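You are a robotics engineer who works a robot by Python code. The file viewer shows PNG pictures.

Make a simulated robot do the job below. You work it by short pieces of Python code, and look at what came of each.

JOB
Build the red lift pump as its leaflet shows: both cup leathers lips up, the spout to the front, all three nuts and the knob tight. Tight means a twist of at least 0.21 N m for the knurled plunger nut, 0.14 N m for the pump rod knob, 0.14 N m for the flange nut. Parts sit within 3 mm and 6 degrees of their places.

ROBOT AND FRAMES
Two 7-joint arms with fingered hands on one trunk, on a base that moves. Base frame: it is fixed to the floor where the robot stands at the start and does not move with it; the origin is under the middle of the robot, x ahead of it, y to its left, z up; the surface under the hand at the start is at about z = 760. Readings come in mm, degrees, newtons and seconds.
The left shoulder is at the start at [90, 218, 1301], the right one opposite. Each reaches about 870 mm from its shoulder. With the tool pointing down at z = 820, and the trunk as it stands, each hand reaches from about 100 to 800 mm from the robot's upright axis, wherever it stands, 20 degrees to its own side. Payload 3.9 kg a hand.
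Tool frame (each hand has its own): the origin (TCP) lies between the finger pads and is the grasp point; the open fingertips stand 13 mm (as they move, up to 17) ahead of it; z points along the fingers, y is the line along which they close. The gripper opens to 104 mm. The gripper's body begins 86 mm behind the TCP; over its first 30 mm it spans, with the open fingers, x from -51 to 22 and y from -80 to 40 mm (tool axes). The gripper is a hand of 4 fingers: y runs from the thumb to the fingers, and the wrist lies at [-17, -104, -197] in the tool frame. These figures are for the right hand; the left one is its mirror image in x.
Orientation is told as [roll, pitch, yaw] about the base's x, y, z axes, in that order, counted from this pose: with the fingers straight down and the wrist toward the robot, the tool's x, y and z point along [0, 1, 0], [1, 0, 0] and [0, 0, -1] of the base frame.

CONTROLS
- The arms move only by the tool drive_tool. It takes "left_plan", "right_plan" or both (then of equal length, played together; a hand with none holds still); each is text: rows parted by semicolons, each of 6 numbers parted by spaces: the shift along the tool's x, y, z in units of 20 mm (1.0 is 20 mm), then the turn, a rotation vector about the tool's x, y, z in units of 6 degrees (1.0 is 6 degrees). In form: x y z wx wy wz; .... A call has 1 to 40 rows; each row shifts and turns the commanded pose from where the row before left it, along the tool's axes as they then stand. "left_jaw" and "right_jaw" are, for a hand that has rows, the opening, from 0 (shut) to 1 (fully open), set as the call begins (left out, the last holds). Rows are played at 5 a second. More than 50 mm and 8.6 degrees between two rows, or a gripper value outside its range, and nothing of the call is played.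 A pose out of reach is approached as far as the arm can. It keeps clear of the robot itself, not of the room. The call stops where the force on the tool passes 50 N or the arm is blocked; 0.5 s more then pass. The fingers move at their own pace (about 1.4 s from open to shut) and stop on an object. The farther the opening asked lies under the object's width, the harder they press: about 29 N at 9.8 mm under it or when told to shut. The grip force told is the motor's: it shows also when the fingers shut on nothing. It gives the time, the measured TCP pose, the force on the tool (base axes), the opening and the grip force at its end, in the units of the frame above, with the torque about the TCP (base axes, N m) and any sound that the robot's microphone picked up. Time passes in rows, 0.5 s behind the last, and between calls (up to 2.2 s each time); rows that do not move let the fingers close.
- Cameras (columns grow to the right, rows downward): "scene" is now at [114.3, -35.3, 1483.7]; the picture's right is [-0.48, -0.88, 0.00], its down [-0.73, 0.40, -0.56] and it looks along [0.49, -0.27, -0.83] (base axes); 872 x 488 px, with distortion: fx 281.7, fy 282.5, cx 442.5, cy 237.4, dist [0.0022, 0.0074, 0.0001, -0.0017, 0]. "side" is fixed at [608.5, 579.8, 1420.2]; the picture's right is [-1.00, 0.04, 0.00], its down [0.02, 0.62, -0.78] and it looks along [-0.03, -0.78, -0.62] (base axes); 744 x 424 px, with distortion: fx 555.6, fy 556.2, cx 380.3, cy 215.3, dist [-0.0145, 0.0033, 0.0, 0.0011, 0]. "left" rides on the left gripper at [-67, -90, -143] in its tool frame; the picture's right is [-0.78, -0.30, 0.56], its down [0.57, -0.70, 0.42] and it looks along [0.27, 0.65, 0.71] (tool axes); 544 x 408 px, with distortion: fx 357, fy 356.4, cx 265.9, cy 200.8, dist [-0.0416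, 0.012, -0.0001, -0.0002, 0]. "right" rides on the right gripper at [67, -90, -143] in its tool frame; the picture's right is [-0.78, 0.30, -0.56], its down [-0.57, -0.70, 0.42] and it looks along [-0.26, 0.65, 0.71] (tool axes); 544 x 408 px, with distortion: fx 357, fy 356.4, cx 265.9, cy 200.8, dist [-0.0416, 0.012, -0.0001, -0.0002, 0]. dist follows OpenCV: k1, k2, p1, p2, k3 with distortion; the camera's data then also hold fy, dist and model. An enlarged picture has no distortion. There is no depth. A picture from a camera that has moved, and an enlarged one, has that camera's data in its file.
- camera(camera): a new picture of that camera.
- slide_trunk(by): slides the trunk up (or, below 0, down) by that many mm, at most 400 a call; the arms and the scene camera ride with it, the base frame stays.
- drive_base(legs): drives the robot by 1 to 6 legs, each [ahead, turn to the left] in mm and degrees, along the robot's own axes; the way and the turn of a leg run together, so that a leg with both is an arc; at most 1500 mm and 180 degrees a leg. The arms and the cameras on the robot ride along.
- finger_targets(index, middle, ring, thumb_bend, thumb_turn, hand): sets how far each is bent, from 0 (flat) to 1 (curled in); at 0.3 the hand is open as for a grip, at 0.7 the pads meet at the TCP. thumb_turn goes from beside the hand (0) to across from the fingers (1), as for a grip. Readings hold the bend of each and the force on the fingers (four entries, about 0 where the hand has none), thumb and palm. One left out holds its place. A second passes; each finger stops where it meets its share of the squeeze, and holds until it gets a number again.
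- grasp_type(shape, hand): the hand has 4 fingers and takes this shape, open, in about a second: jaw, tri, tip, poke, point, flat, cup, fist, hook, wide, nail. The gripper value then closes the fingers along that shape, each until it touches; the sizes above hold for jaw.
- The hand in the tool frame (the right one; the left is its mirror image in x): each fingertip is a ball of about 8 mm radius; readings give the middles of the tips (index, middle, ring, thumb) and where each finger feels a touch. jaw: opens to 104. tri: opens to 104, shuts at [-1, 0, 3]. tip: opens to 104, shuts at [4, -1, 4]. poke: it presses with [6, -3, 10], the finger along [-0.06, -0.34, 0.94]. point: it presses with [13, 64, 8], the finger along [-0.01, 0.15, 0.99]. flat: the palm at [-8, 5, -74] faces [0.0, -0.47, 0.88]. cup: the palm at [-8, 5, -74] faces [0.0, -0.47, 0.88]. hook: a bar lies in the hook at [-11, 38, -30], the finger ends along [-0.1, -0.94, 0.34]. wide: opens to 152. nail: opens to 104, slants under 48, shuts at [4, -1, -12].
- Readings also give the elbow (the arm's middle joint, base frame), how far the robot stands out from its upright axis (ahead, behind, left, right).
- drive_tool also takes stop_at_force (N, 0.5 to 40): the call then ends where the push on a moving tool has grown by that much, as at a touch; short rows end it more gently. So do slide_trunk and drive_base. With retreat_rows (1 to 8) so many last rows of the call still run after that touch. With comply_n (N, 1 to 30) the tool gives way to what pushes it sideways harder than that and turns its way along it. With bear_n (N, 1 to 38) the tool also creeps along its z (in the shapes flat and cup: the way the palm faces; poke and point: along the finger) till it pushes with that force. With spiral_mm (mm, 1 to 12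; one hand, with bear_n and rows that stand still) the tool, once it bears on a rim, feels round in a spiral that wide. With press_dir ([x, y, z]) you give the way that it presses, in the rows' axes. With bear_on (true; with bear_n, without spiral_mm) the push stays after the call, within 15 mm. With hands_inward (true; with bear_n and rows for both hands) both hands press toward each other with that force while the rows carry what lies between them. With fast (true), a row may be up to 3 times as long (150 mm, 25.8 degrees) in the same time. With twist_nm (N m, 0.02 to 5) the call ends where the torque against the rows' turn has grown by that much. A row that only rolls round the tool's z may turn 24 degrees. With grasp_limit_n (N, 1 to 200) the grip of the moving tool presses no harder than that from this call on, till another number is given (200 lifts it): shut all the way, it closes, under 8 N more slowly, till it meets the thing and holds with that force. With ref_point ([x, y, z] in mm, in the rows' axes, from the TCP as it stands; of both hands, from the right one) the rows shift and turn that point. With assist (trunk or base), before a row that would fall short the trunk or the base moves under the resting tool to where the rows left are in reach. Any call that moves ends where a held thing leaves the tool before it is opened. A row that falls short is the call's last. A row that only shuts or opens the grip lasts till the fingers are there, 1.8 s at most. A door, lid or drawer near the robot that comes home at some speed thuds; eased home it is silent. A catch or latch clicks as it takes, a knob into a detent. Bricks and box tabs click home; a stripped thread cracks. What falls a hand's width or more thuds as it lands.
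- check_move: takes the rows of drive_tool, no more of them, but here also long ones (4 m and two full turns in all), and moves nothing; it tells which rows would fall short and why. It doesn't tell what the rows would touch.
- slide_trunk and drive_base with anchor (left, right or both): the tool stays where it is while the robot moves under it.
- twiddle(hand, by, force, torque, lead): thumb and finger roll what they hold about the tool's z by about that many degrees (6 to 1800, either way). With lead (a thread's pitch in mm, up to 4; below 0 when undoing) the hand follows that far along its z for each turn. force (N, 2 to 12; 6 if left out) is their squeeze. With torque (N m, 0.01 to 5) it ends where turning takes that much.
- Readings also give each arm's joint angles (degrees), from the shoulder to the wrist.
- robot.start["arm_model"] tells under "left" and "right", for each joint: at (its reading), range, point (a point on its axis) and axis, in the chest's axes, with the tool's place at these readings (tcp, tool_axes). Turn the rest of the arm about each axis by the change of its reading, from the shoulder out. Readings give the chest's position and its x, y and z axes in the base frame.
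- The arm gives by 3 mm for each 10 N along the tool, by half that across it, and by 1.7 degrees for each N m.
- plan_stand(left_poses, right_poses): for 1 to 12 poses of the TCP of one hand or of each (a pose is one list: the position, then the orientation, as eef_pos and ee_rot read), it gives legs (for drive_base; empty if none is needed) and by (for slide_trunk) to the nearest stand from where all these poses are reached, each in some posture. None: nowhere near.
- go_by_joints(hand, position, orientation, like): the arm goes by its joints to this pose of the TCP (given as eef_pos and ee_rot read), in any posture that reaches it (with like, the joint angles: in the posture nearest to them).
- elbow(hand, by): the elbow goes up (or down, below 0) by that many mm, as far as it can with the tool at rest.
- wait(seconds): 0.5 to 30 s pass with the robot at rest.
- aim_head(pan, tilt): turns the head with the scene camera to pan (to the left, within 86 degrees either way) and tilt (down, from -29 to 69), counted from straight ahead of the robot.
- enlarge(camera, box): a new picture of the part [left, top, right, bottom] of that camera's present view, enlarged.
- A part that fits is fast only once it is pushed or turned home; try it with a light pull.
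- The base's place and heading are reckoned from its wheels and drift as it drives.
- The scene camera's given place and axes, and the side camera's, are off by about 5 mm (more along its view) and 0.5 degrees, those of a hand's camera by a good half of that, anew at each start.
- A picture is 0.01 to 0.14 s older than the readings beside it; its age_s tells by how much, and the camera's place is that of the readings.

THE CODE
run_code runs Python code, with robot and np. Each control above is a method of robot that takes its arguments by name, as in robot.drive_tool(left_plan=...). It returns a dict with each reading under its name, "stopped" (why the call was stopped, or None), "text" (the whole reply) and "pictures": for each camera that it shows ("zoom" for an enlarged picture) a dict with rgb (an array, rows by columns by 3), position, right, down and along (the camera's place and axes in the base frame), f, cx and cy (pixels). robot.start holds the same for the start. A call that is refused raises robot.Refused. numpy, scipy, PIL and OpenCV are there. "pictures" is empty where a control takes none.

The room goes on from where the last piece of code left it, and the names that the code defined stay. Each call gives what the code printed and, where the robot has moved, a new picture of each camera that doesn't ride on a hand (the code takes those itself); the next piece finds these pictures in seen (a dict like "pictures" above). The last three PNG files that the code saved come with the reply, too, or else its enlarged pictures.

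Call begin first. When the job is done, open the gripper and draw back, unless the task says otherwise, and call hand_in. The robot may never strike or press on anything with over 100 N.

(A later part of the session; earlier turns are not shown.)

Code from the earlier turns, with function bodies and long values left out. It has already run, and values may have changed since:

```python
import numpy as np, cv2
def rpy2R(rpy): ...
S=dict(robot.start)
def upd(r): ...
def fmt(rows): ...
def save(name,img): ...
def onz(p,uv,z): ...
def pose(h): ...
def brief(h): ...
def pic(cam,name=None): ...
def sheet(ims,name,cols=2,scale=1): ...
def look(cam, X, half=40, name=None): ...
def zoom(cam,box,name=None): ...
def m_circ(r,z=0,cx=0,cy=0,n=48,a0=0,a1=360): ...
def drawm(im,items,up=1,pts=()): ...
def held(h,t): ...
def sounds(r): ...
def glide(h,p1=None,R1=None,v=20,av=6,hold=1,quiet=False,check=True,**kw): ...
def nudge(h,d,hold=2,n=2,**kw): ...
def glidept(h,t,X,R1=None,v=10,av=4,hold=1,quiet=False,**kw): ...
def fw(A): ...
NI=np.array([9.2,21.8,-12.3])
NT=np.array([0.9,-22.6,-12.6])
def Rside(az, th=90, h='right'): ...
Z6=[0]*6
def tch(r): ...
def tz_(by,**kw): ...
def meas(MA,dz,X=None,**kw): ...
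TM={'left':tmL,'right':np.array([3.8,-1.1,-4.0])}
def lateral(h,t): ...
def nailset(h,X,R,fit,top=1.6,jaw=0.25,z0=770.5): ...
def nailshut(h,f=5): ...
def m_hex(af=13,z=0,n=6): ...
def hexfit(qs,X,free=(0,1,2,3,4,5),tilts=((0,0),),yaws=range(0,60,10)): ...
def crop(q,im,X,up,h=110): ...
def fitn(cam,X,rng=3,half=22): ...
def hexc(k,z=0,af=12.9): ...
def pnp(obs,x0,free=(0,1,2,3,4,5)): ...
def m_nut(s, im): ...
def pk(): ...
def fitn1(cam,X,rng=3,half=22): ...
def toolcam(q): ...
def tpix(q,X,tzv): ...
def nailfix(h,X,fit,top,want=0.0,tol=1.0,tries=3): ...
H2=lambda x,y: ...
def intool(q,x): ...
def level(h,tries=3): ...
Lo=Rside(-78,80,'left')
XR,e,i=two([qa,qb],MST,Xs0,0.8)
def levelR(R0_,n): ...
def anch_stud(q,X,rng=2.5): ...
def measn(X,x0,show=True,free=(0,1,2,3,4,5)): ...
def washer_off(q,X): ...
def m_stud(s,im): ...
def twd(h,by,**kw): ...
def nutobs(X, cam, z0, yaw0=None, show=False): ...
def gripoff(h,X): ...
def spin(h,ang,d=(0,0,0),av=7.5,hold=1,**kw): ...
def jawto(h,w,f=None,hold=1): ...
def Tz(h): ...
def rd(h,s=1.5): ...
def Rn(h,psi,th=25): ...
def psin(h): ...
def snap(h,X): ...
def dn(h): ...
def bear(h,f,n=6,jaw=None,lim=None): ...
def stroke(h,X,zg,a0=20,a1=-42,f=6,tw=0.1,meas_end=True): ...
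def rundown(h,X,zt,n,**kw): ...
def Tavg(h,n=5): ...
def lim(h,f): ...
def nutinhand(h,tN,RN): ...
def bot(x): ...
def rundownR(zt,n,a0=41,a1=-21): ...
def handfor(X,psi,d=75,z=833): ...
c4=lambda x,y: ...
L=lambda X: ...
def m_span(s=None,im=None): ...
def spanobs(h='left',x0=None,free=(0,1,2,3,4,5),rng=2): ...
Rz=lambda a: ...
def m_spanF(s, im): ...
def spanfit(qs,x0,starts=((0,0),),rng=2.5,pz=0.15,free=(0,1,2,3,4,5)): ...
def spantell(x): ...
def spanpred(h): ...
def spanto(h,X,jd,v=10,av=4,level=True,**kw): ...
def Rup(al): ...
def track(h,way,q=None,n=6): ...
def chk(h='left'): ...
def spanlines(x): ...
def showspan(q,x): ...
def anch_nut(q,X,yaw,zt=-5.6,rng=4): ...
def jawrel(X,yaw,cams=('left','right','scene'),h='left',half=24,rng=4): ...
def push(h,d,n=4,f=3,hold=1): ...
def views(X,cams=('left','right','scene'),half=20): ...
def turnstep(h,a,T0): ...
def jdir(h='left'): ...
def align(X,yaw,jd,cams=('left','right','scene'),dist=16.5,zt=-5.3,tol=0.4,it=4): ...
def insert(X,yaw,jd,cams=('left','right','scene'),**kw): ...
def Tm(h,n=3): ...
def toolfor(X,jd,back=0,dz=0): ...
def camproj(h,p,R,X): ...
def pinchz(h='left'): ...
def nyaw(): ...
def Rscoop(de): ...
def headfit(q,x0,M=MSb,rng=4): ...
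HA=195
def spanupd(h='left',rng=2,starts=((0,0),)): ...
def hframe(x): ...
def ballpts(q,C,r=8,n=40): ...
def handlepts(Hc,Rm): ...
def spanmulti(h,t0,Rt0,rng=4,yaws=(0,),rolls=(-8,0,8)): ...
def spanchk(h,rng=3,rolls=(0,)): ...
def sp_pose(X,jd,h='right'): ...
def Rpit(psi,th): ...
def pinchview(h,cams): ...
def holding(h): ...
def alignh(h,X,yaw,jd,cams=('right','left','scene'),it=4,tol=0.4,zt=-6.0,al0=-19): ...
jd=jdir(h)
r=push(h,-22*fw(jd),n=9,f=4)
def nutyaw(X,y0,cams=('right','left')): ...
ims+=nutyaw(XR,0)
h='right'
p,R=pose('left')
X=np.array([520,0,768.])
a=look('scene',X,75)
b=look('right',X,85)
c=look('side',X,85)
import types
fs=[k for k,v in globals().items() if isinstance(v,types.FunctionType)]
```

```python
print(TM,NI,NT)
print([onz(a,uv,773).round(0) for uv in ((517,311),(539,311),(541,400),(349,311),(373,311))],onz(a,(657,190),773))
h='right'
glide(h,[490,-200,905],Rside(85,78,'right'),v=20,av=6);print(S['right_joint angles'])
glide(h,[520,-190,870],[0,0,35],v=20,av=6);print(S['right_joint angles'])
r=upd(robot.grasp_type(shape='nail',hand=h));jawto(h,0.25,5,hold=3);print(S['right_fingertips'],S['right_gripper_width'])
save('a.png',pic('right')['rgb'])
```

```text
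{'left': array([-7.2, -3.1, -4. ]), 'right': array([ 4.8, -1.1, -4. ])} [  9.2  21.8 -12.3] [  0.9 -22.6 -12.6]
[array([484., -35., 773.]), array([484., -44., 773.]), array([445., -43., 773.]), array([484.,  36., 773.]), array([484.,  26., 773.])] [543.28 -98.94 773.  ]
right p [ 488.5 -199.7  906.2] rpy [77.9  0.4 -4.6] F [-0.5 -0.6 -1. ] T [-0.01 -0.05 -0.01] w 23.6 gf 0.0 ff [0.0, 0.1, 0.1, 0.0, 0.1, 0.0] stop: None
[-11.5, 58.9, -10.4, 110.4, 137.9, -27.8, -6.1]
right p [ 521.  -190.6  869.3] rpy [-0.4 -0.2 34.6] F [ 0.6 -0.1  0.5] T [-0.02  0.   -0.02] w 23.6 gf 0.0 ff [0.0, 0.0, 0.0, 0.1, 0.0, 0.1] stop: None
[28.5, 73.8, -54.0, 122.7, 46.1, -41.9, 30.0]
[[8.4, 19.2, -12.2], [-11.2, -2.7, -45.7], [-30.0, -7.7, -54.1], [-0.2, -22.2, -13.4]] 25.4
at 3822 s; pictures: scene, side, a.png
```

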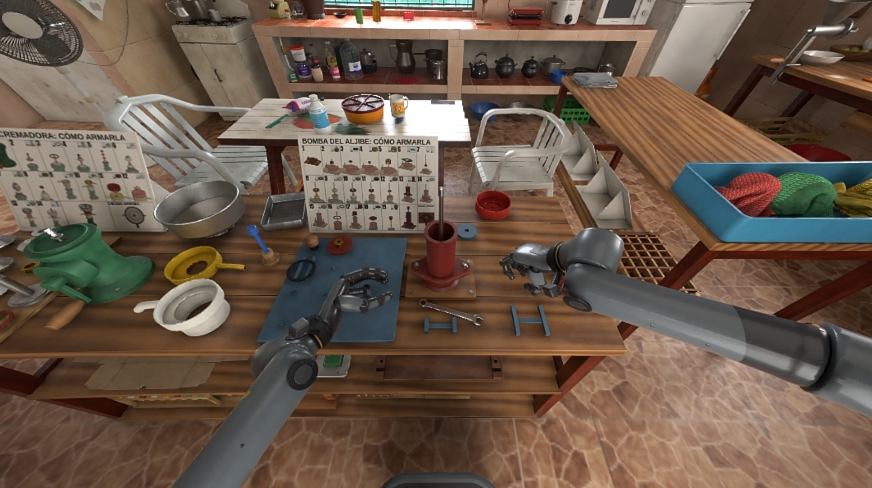

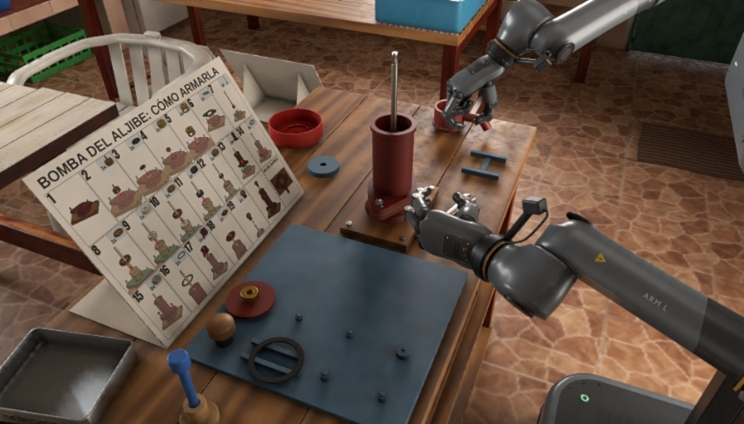

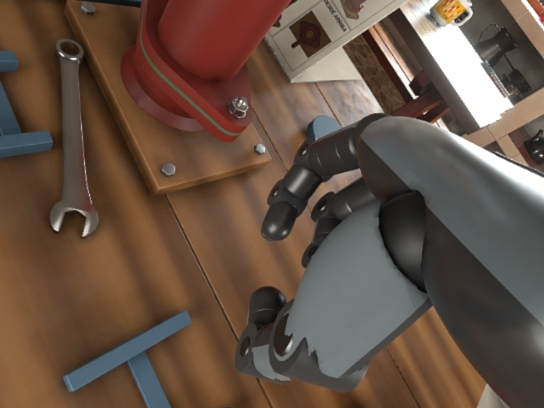

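```python
h='right'
def flatfit(cam,Hc,hd,z=765.3,rng=5):
    q=look(cam,Hc,22);x0=np.r_[Hc[0],Hc[1],z,0,0,hd+(-15 if HA==195 else 15)]
    x,n,m=spanfit([q],x0,rng=rng,pz=5,free=(0,1,5));print('  head',x[:3].round(1),'handle dir',(x[5]+(15 if HA==195 else -15)).round(1),n,m);return x,drawm(q,[(m_spanF,x)])
x,im=flatfit(h,np.array([479.7,-99.7,765.3]),-108.4)
LoR=Lo if np.ndim(Lo)==2 else rpy2R(Lo)
Rl=Rz(-22)@LoR;print(camproj('left',np.array([520,140,850.]),Rl,np.array([485,-85,765.])))
glide('left',[520,140,850],Rl,v=15)
G=np.r_[x[:2]-28*fw(-108.4)[:2],760.]
glidept(h,TM[h],G+[0,-10,55],rpy2R([0,0,-18]),v=15,av=5)
glidept(h,TM[h],G+[0,0,20],v=8,stop_at_force=2)
sheet([im,pic('right')['rgb'],pic('left')['rgb'],look('left',G,40)['rgb'],look('scene',G,40)['rgb'][40:450,164:708]],'a.png',3)
```

```text
head [ 481.4 -100.7  765.3] handle dir -108.9 72 0.06
(array([361.38, 354.36]), array([452.82, 283.03, 940.81]))
left p [519.1 140.1 850.6] rpy [-79.9  -0.2 -10.2] F [-0.7 -0.1  1. ] T [ 0.    0.04 -0.02] w 30.7 gf 0.2 ff [0.0, 0.0, 0.0, 0.0, 0.0, 0.0] stop: None
  at [490.  -84.7 815.7] F [ 0.3 -0.1  0.1] [22.2, 36.5, -60.6, 114.1, -0.3, -88.2, 86.6] 
  at [489.4 -72.7 779.5] F [0.2 0.6 0.6] [22.3, 34.0, -63.9, 107.8, -2.6, -84.1, 89.3]
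at 3830 s; pictures: scene, side, a.png
```

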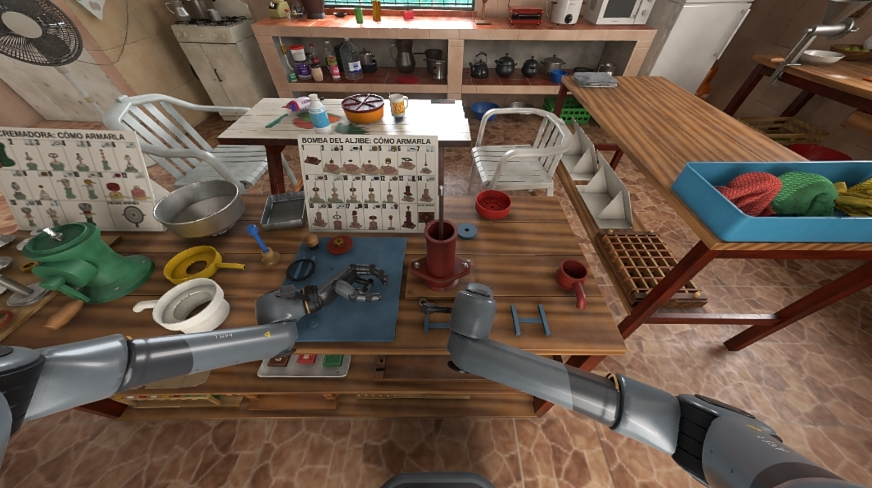

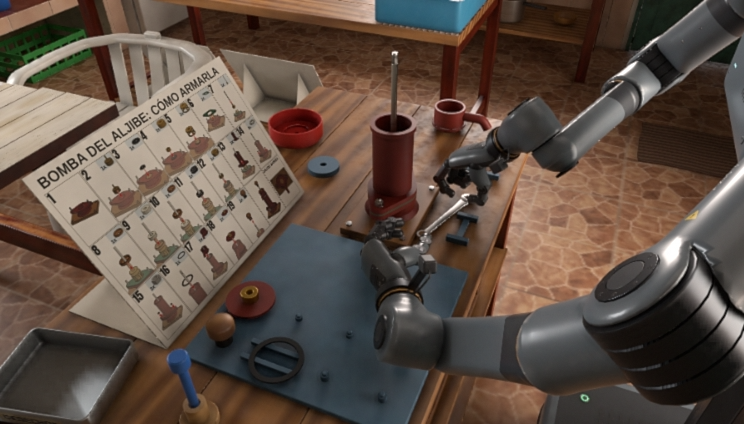

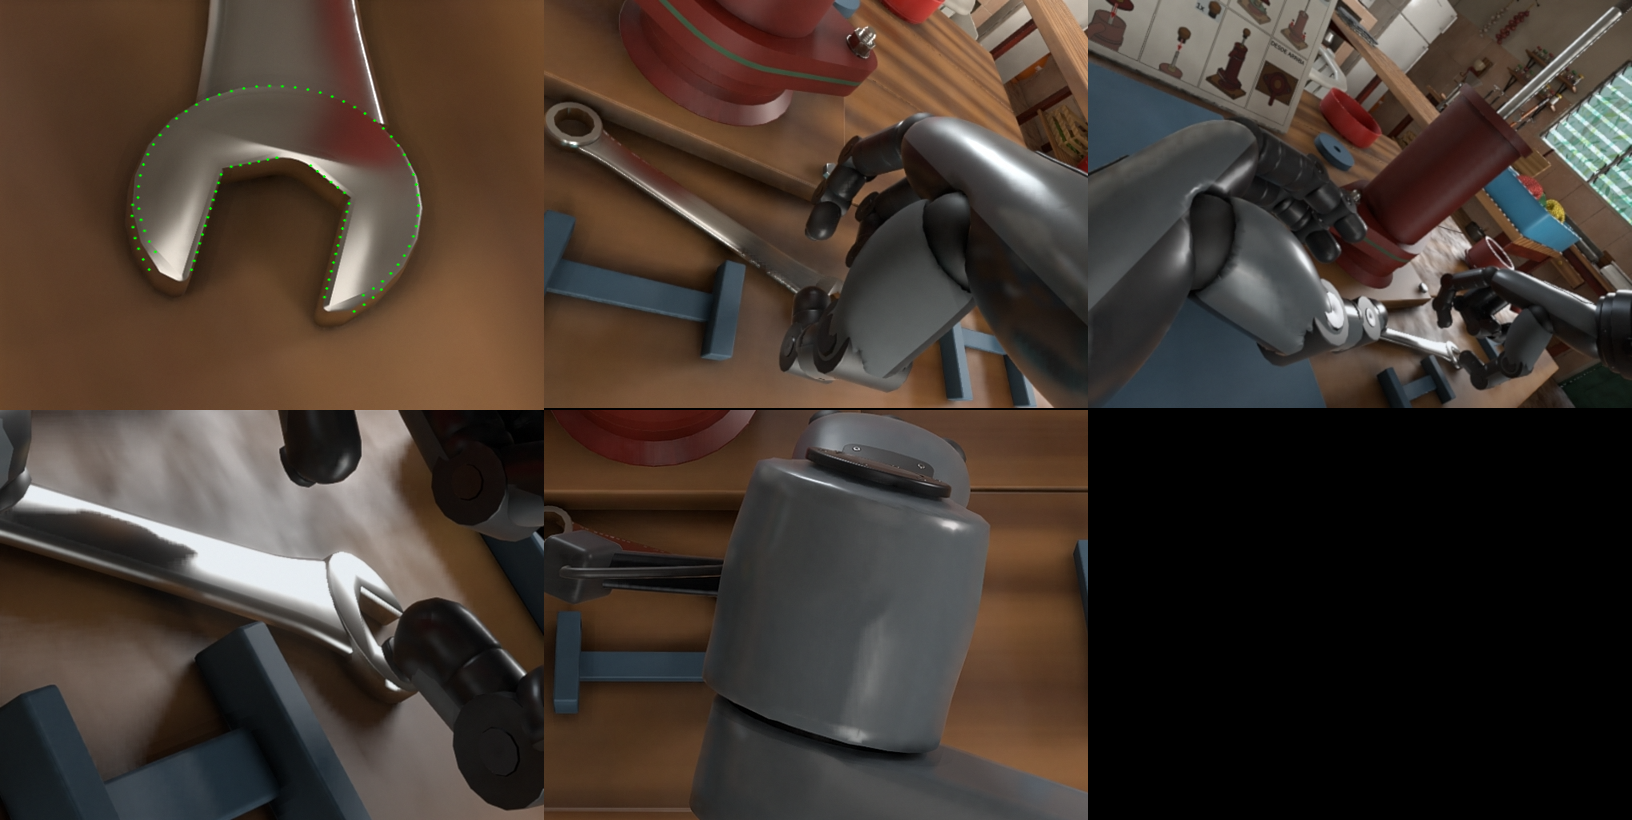

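```python
h='right';ims=[]
nudge(h,[0,0,-11],n=5,hold=1,stop_at_force=2);brief(h)
r=upd(robot.drive_tool(**{h+'_plan':fmt([Z6]*10)},bear_n=3));brief(h);print(tch(r),S['right_fingertips'],held(h,TM[h]))
ims+=[look('left',G,30)['rgb'],zoom(h,[170,170,370,320])['rgb'],look('side',G,30)['rgb'][:410,100:644]]
sheet(ims,'a.png',3)
```

```text
right p [489.9 -77.5 765.1] rpy [ -0.1   0.1 -17.6] F [ 0.6 -0.7 -0.4] T [ 0.02 -0.    0.01] w 25.4 gf 0.0 ff [0.0, 0.0, 0.0, 0.1, 0.0, 0.0] stop: None
right p [490.2 -76.4 756.6] rpy [  0.    0.1 -17.6] F [-0.9 -0.9  4.2] T [ 0.02 -0.01 -0.01] w 25.9 gf 0.1 ff [1.0, 0.1, 0.1, 0.1, 2.5, 0.1] stop: None
['right_touch: [[10.4, 17.4, -4.6], -, -, [5.0, -16.0, -3.8]]'] [[8.9, 18.5, -11.9], [-11.2, -2.7, -45.7], [-30.0, -7.7, -54.1], [-0.2, -22.2, -13.4]] [490.58 -71.53 760.6 ]
at 3833 s; pictures: scene, side, a.png
```

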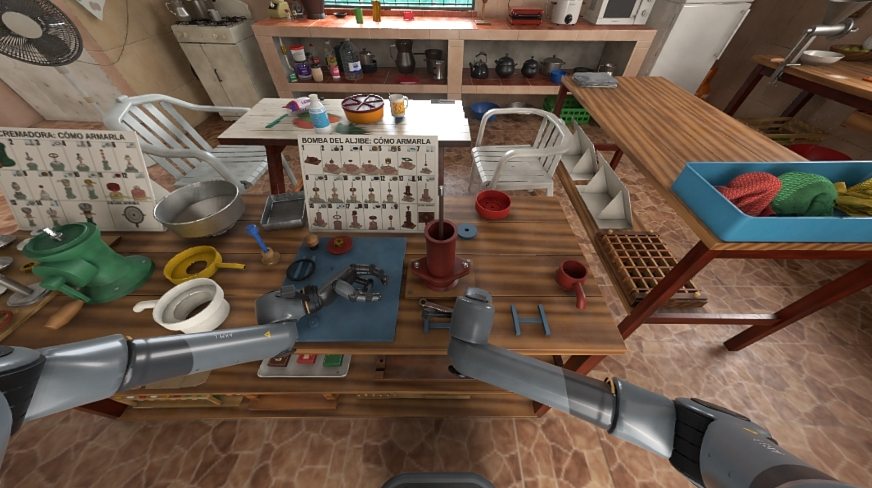

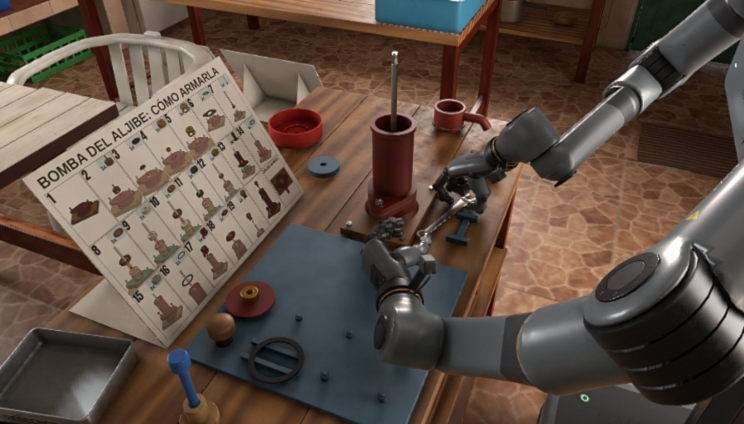

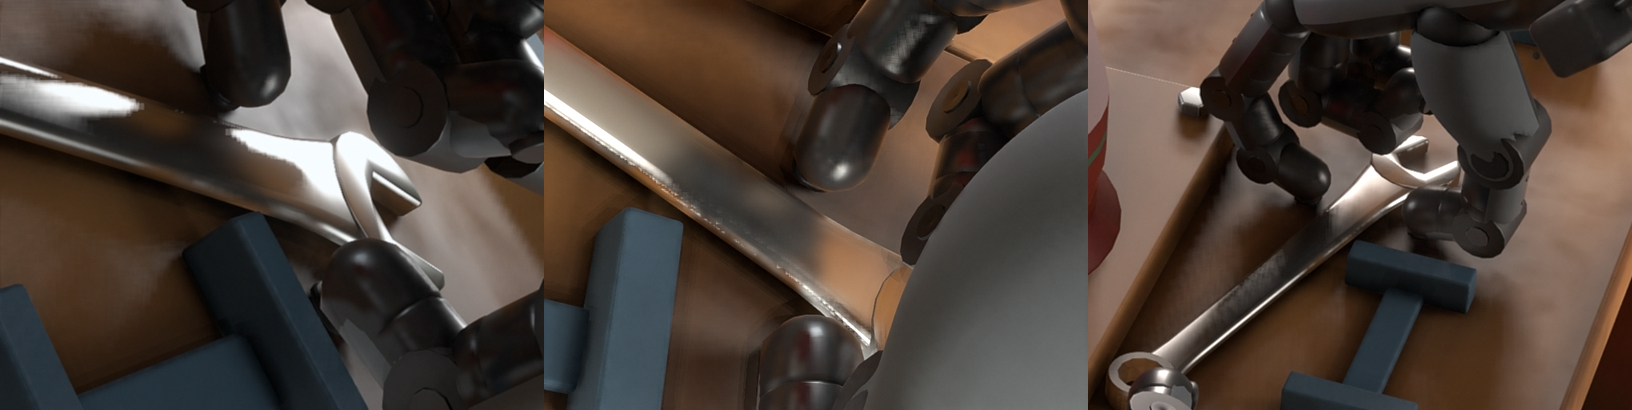

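```python
h='right';ims=[]
nailshut(h,5)
ims+=[look('left',G,24)['rgb'],zoom(h,[190,190,350,310])['rgb'],look('side',G,30)['rgb'][:410,100:644]]
nudge(h,[0,0,4],n=2);brief(h);print(tch(S),S['right_fingertips'])
ims+=[look('left',G,24)['rgb'],zoom(h,[190,190,350,310])['rgb'],look('side',G,30)['rgb'][:410,100:644]]
sheet(ims,'a.png',3)
```

```text
right p [490.3 -78.8 756.5] rpy [  0.    0.1 -17.6] F [ 1.1 -0.7  1.7] T [ 0.05 -0.01 -0.03] w 13.6 gf 4.8 ff [3.2, 0.0, 0.1, 0.0, 2.3, 0.0] stop: None
   ['right_touch: [[8.3, 9.2, -7.0], -, -, [-0.2, -11.0, -7.0]]'] [[8.3, 11.8, -11.9], [-10.8, -3.0, -47.4], [-29.9, -7.0, -53.8], [0.8, -16.5, -14.2]]
right p [488.8 -77.  758.4] rpy [  0.    0.1 -17.6] F [ 0.4 -0.  -0.6] T [ 0.03  0.01 -0.04] w 10.1 gf 5.4 ff [4.9, 0.1, 0.0, 0.0, 5.7, 0.1] stop: None
['right_touch: [[6.1, 7.0, -6.8], -, -, [-2.1, -10.1, -7.6]]'] [[8.3, 11.0, -11.7], [-10.8, -3.4, -54.7], [-30.3, -6.0, -60.9], [-0.1, -16.4, -12.9]]
at 3836 s; pictures: scene, side, a.png
```

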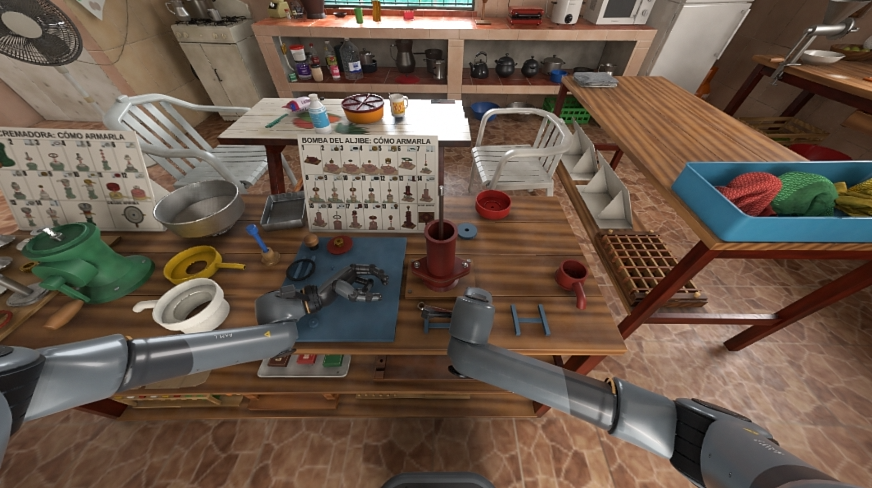

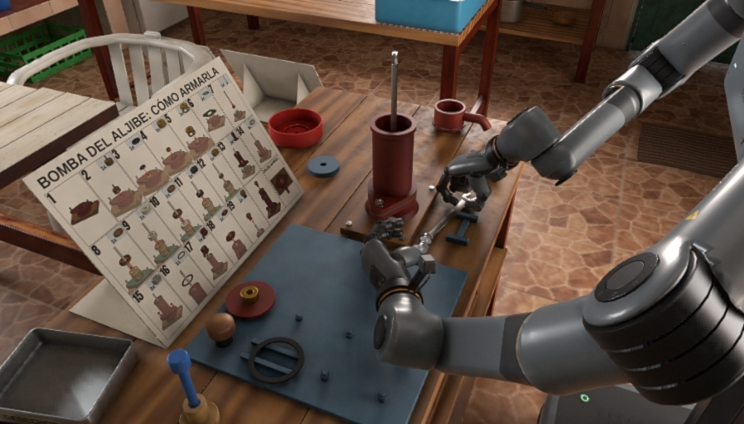

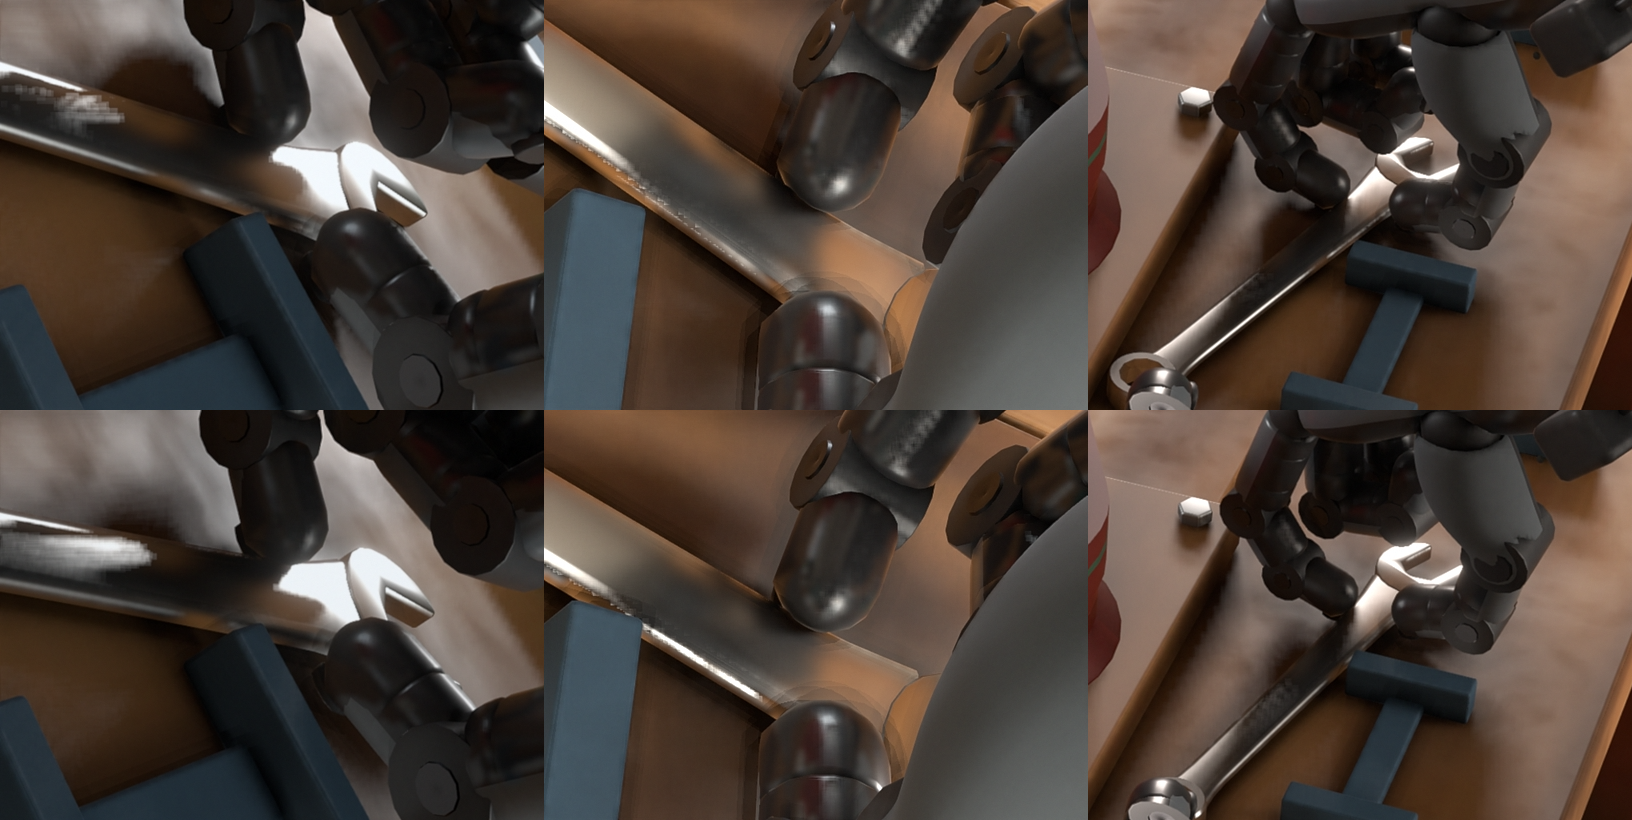

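```python
h='right';ims=[]
p,R=pose(h);glide(h,p+[4,0,0],Rz(-6)@R,v=3,av=2)
p,R=pose(h);glide(h,p+62*fw(-104),v=8,stop_at_force=4);print(tch(S),S['right_fingertips'])
G2=held(h,TM[h])
ims+=[look('left',G2,40)['rgb'],pic(h)['rgb'],look('side',G2,60)['rgb'][:410,100:644]]
sheet(ims,'a.png',3)
```

```text
right p [492.8 -77.4 758.4] rpy [  0.1   0.4 -23.8] F [ 0.3 -1.3  0.1] T [ 0.03 -0.02  0.02] w 9.5 gf 5.3 ff [5.4, 0.0, 0.0, 0.1, 5.4, 0.1] stop: None
right p [ 479.5 -136.8  758.2] rpy [  0.1   0.4 -23.8] F [-0.7  0.6 -1.1] T [0.04 0.05 0.05] w 9.5 gf 5.0 ff [5.8, 0.1, 0.1, 0.1, 5.5, 0.0] stop: None
['right_touch: [[4.8, 4.7, -6.6], -, -, [-1.8, -9.2, -7.2]]'] [[7.4, 9.8, -12.0], [-10.8, -3.4, -54.7], [-29.6, -5.2, -61.7], [-0.1, -16.4, -12.9]]
at 3840 s; pictures: scene, side, a.png
```

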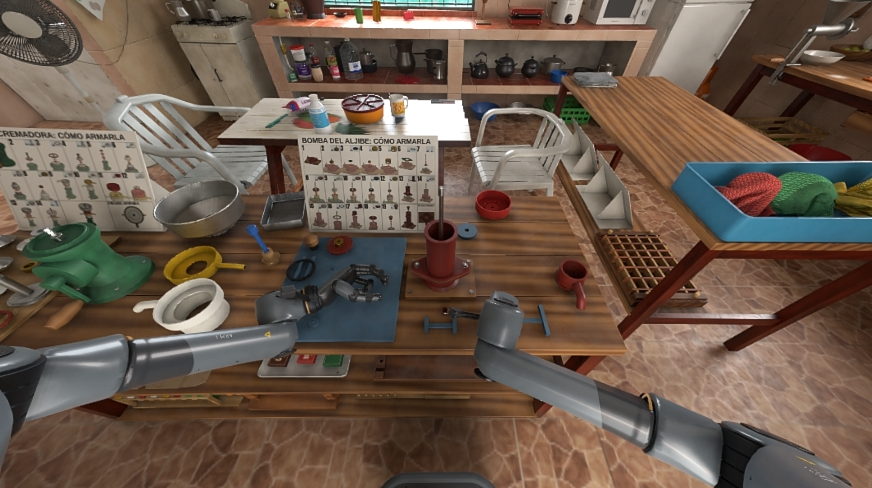

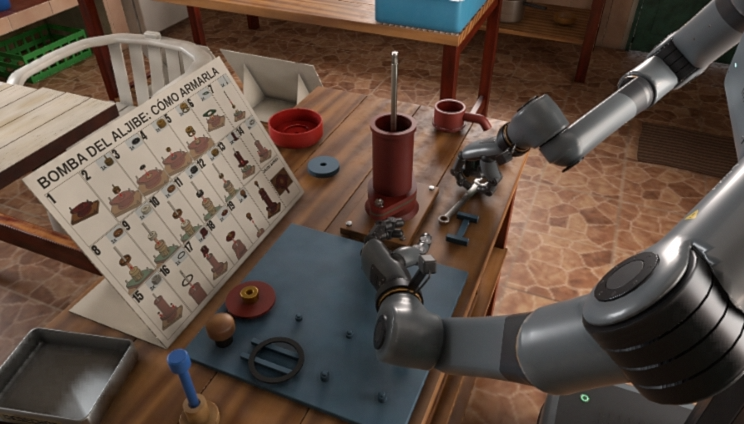

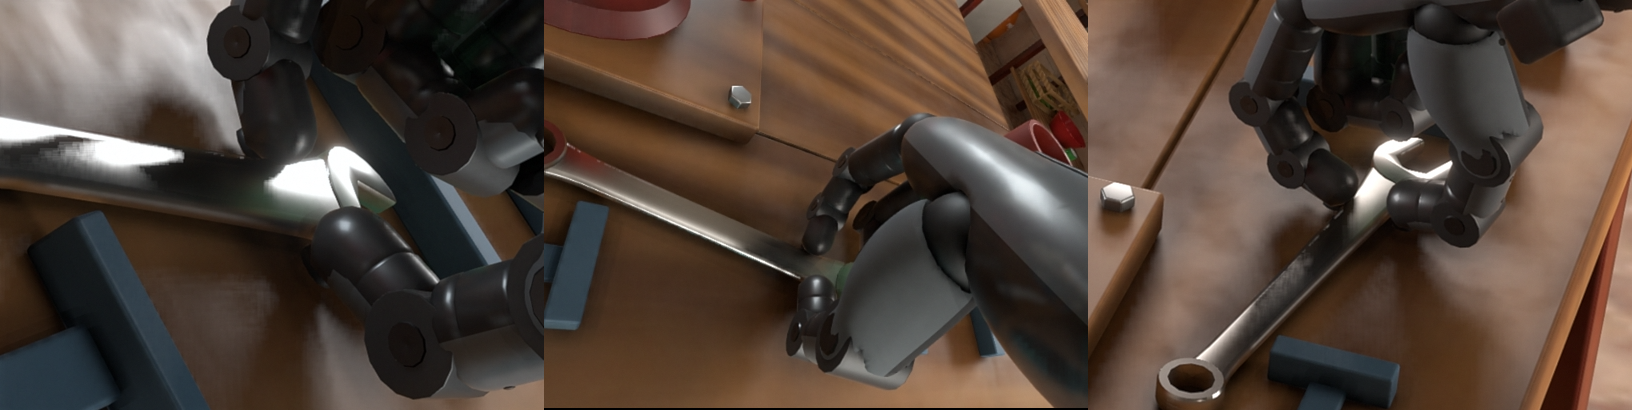

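```python
h='right';ims=[]
nudge(h,[0,0,-1.5],n=2);jawto(h,0.25,5,hold=3);brief(h)
p,R=pose(h);glide(h,p+[0,0,22],v=8)
G2=held(h,TM[h]);Hc=np.r_[G2[:2]+26*fw(-104)[:2],765.3]
glidept(h,TM[h],np.r_[Hc[:2]-70*fw(-104)[:2],783],rpy2R([0,0,-25]),v=10)
def m_ring(r=9.7): return m_circ(r,n=48)
q=look(h,np.r_[Hc[:2]-151*fw(-104)[:2],768.6],22);q2=look('side',Hc,30);q3=look('left',Hc,24);q4=look(h,Hc,22)
sheet([q['rgb'],q2['rgb'][:410,100:644],q3['rgb'],q4['rgb'],pic(h)['rgb']],'a.png',3)
```

```text
right p [ 478.9 -137.5  756.5] rpy [  0.1   0.4 -23.8] F [ 0.2  0.5 -0.5] T [ 0.01 -0.02 -0.03] w 25.9 gf 0.0 ff [0.0, 0.1, 0.1, 0.0, 0.0, 0.0] stop: None
right p [ 478.5 -138.5  779.7] rpy [  0.    0.4 -23.8] F [ 0.   0.  -0.3] T [-0.01 -0.01  0.01] w 25.9 gf 0.1 ff [0.1, 0.0, 0.1, 0.1, 0.0, 0.0] stop: None
  at [490.7 -90.4 781.5] F [-0.5 -0.3 -0.7] [20.3, 33.2, -61.5, 108.0, -4.2, -88.2, 92.9]
at 3846 s; pictures: scene, side, a.png
```

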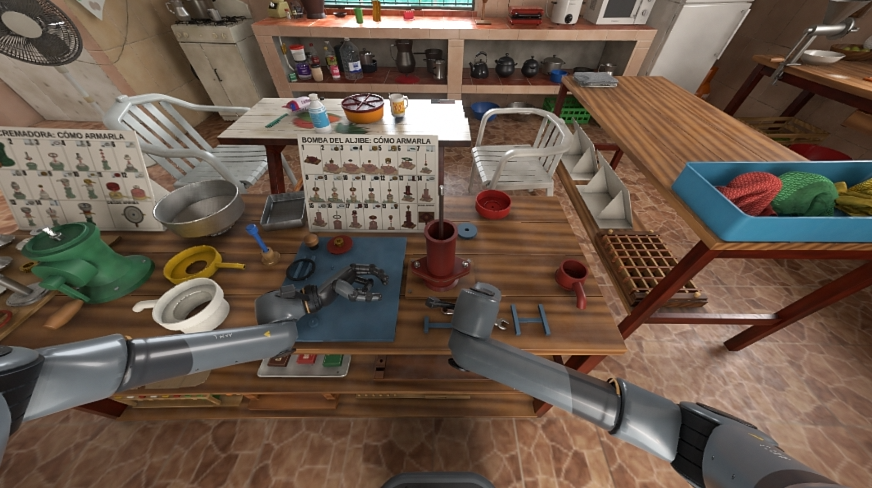

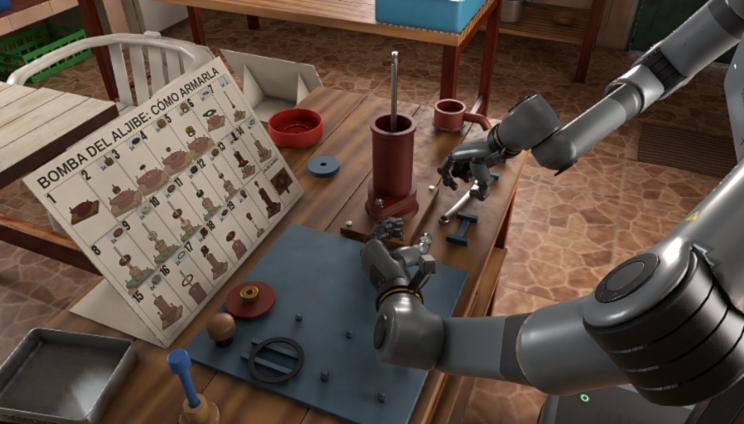

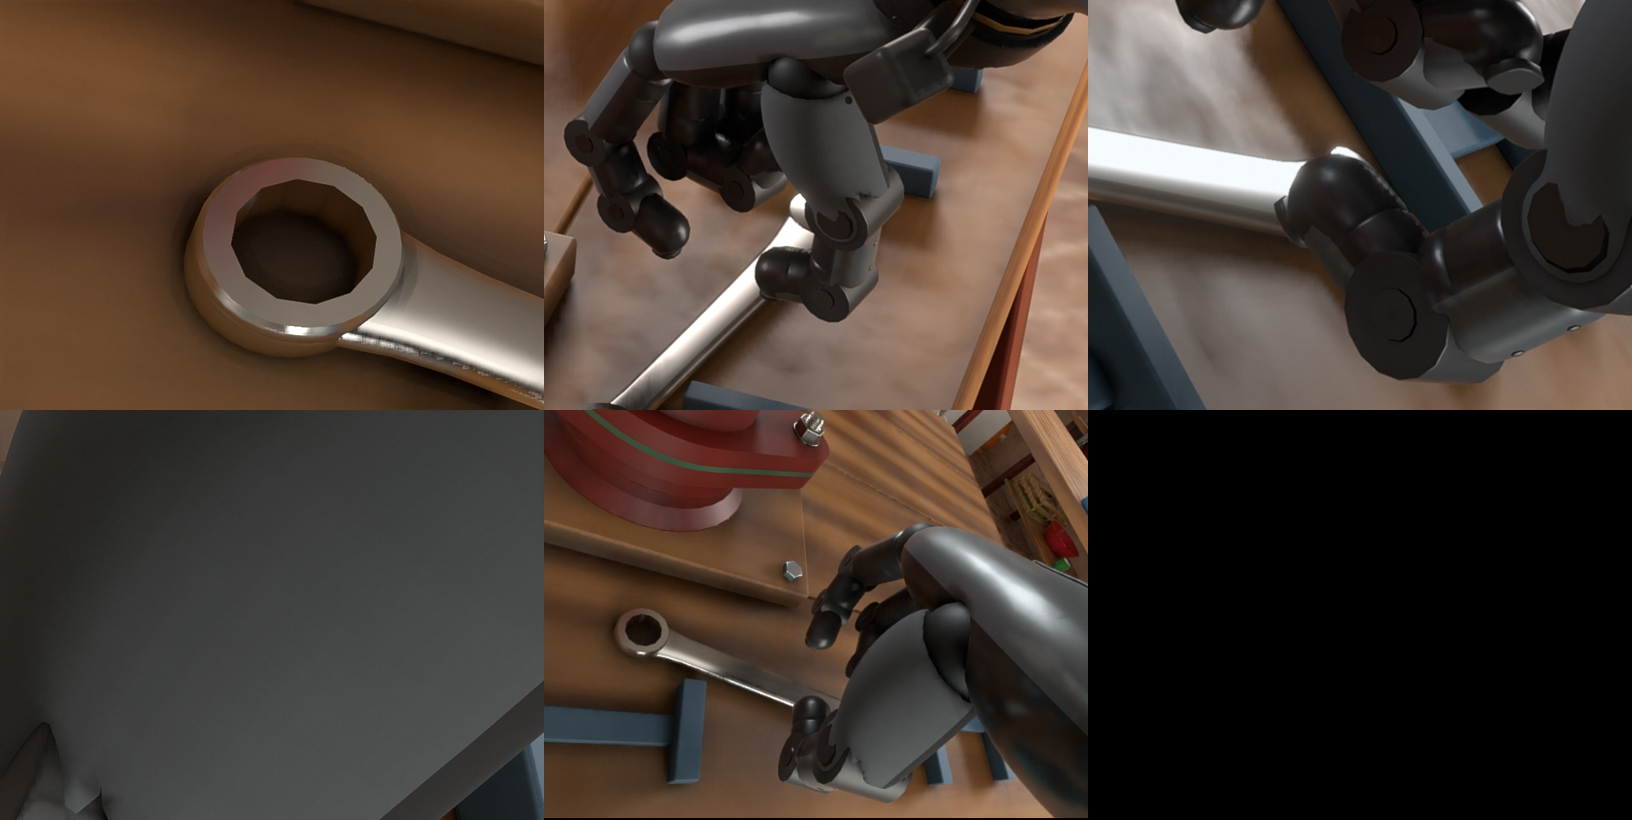

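```python
h='right';ims=[]
Rg=onz(q,(303,240),768.6);qp=pic(h)
e1=onz(qp,(700-544,662-410),765.7);e2=onz(qp,(790-544,697-410),765.7);print(Rg,e1,e2,np.degrees(np.arctan2(*(e2-Rg)[[1,0]])))
s=look('scene',Hc,30);hs=np.array([Hc[0],Hc[1],765.3]);x,im=flatfit('scene',hs,-103,rng=7);ims.append(im[40:450,164:708])
hd=np.degrees(np.arctan2(x[1]-Rg[1],x[0]+2.4-Rg[0]));print(hd,np.hypot(*(x[:2]-Rg[:2])))
G=np.r_[Rg[:2]+81*fw(hd)[:2],760.]
glidept(h,TM[h],G+[0,0,18],rpy2R([0,0,hd+90-11.7]),v=5,av=2)
glidept(h,TM[h],G+[0,0,7],v=4,stop_at_force=2)
r=upd(robot.drive_tool(**{h+'_plan':fmt([Z6]*10)},bear_n=3));brief(h);print(tch(r),S['right_fingertips'],held(h,TM[h]),G)
ims+=[look('left',G,30)['rgb'],zoom(h,[170,170,370,320])['rgb'],look('side',G,30)['rgb'][:410,100:644]]
sheet(ims,'a.png',2)
```

```text
[506.55 -15.16 768.6 ] [496.01 -42.56 765.7 ] [484.6  -90.17 765.7 ] -106.3106539504576
  head [ 467.6 -161.   765.3] handle dir -104.7 64 0.12
-104.07168943058991 150.9433329811003
  at [487.4 -92.6 777.8] F [0.5 0.7 0.4] [19.7, 33.2, -61.7, 107.9, -4.9, -88.7, 93.6] 
  at [486.7 -93.2 767.6] F [ 0.   0.4 -1.3] [19.2, 33.1, -62.1, 106.5, -5.6, -87.3, 94.1] 
right p [485.6 -98.4 755.4] rpy [ -0.2  -0.5 -25.7] F [-0.1 -0.4  1.5] T [ 0.05 -0.01 -0.01] w 26.3 gf 0.0 ff [1.5, 0.0, 0.1, 0.0, 1.1, 0.0] stop: None
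['right_touch: [[10.9, 15.7, -4.1], -, -, [4.9, -17.5, -5.1]]'] [[8.8, 20.0, -12.4], [-11.2, -4.1, -46.7], [-29.2, -7.5, -54.4], [0.0, -21.8, -12.6]] [486.67 -93.56 759.37] [486.86 -93.73 760.  ]
at 3851 s; pictures: scene, side, a.png
```

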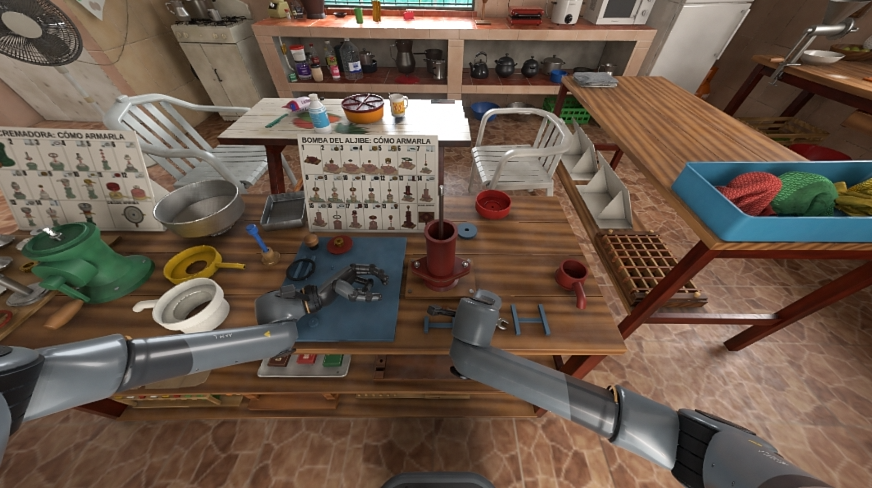

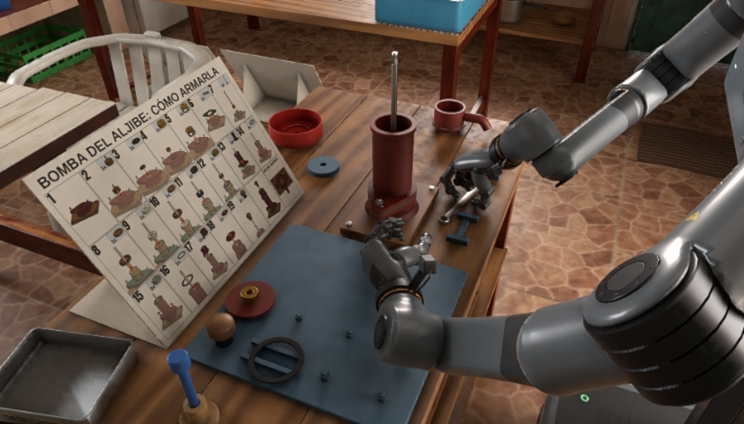

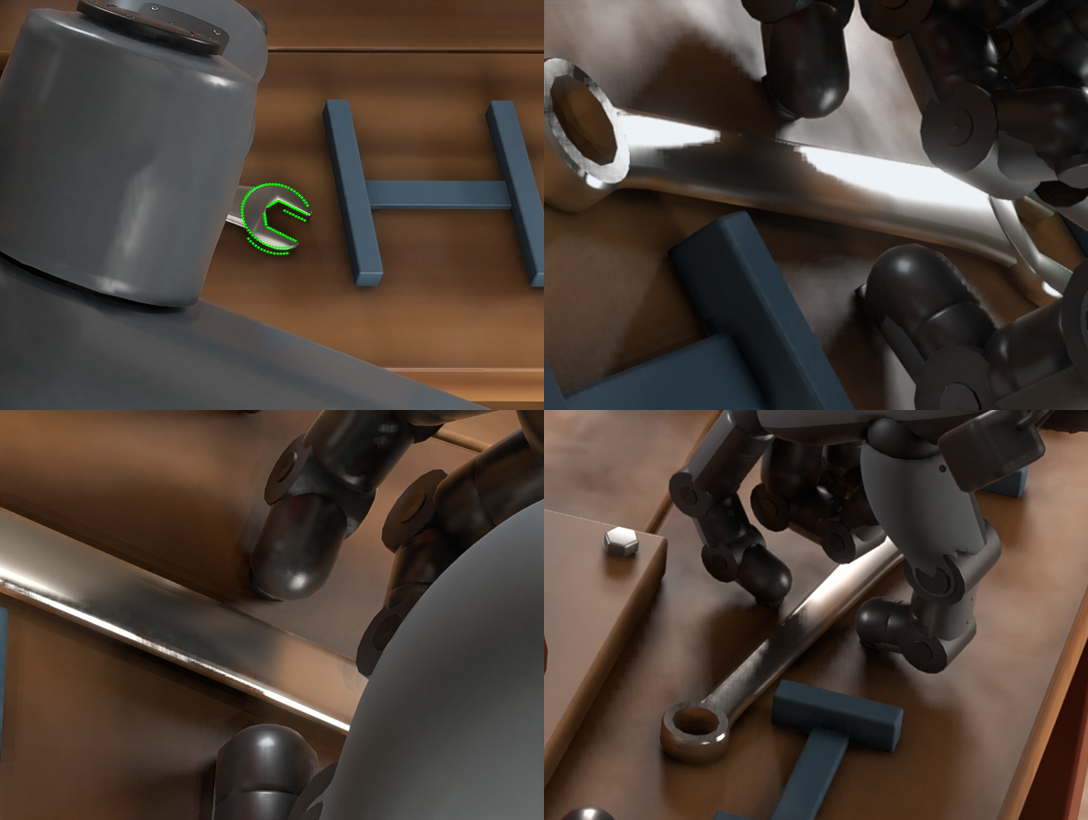

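```python
h='right';ims=[];BX=[30,120,350,360]
nailshut(h,5);jawto(h,0.0,5,hold=4);print(tch(S),S['right_finger forces'])
tz_(8);brief(h);print(tch(S),S['right_fingertips'])
ims+=[look('left',G,40)['rgb'],zoom(h,BX)['rgb'],look('side',G,30)['rgb'][:410,100:644]]
for k in range(4):
    r=upd(robot.wait(seconds=10));sounds(r);print(tch(r),S['right_finger forces'],S['right_fingertips'][0],S['right_fingertips'][3])
    if not holding(h): break
ims+=[look('left',G,40)['rgb'],zoom(h,BX)['rgb'],look('side',G,30)['rgb'][:410,100:644]]
sheet(ims,'a.png',3)
```

```text
right p [485.9 -98.4 755.6] rpy [ -0.2  -0.5 -25.7] F [ 1.4 -1.7  3.3] T [ 0.03 -0.04 -0.04] w 9.6 gf 5.0 ff [3.6, 0.1, 0.0, 0.0, 1.4, 0.1] stop: None
   ['right_touch: [[7.0, 6.6, -5.9], -, -, [1.6, -10.2, -8.2]]'] [[8.0, 8.6, -11.8], [-11.2, -4.1, -46.7], [-29.2, -7.5, -54.4], [0.7, -16.2, -12.9]]
['right_touch: [[6.5, 2.6, -8.6], -, -, [-0.1, -9.5, -9.2]]'] [4.9, 0.0, 0.0, 0.1, 4.3, 0.1]
right p [484.6 -98.8 759.2] rpy [ -0.3  -0.4 -25.7] F [-0.1  0.2  0.1] T [-0.    0.01 -0.02] w 6.0 gf 5.4 ff [4.4, 0.1, 0.1, 0.1, 3.8, 0.1] stop: None
['right_touch: [[4.9, 1.8, -7.1], -, -, [2.5, -9.3, -5.6]]'] [[7.8, 7.7, -12.4], [-10.6, -1.5, -55.1], [-30.5, -4.6, -62.1], [0.0, -14.8, -12.4]]
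['right_touch: [[6.5, 2.8, -7.0], -, -, [4.2, -10.6, -4.7]]'] [5.8, 0.0, 0.0, 0.0, 4.8, 0.0] [7.6, 8.2, -11.0] [0.0, -14.8, -12.4]
['right_touch: [[6.6, 2.7, -7.2], -, -, [1.7, -10.0, -4.9]]'] [5.6, 0.0, 0.0, 0.1, 4.4, 0.1] [7.5, 8.0, -11.7] [0.0, -14.8, -12.4]
['right_touch: [[6.8, 2.7, -7.3], -, -, [1.9, -9.7, -4.8]]'] [5.6, 0.0, 0.0, 0.0, 4.4, 0.1] [7.5, 8.0, -11.7] [0.0, -14.8, -12.4]
['right_touch: [[4.6, 3.3, -7.2], -, -, [1.3, -10.5, -5.5]]'] [5.6, 0.0, 0.0, 0.1, 4.5, 0.0] [7.5, 8.0, -11.7] [0.0, -14.8, -12.4]
at 3894 s; pictures: scene, side, a.png
```

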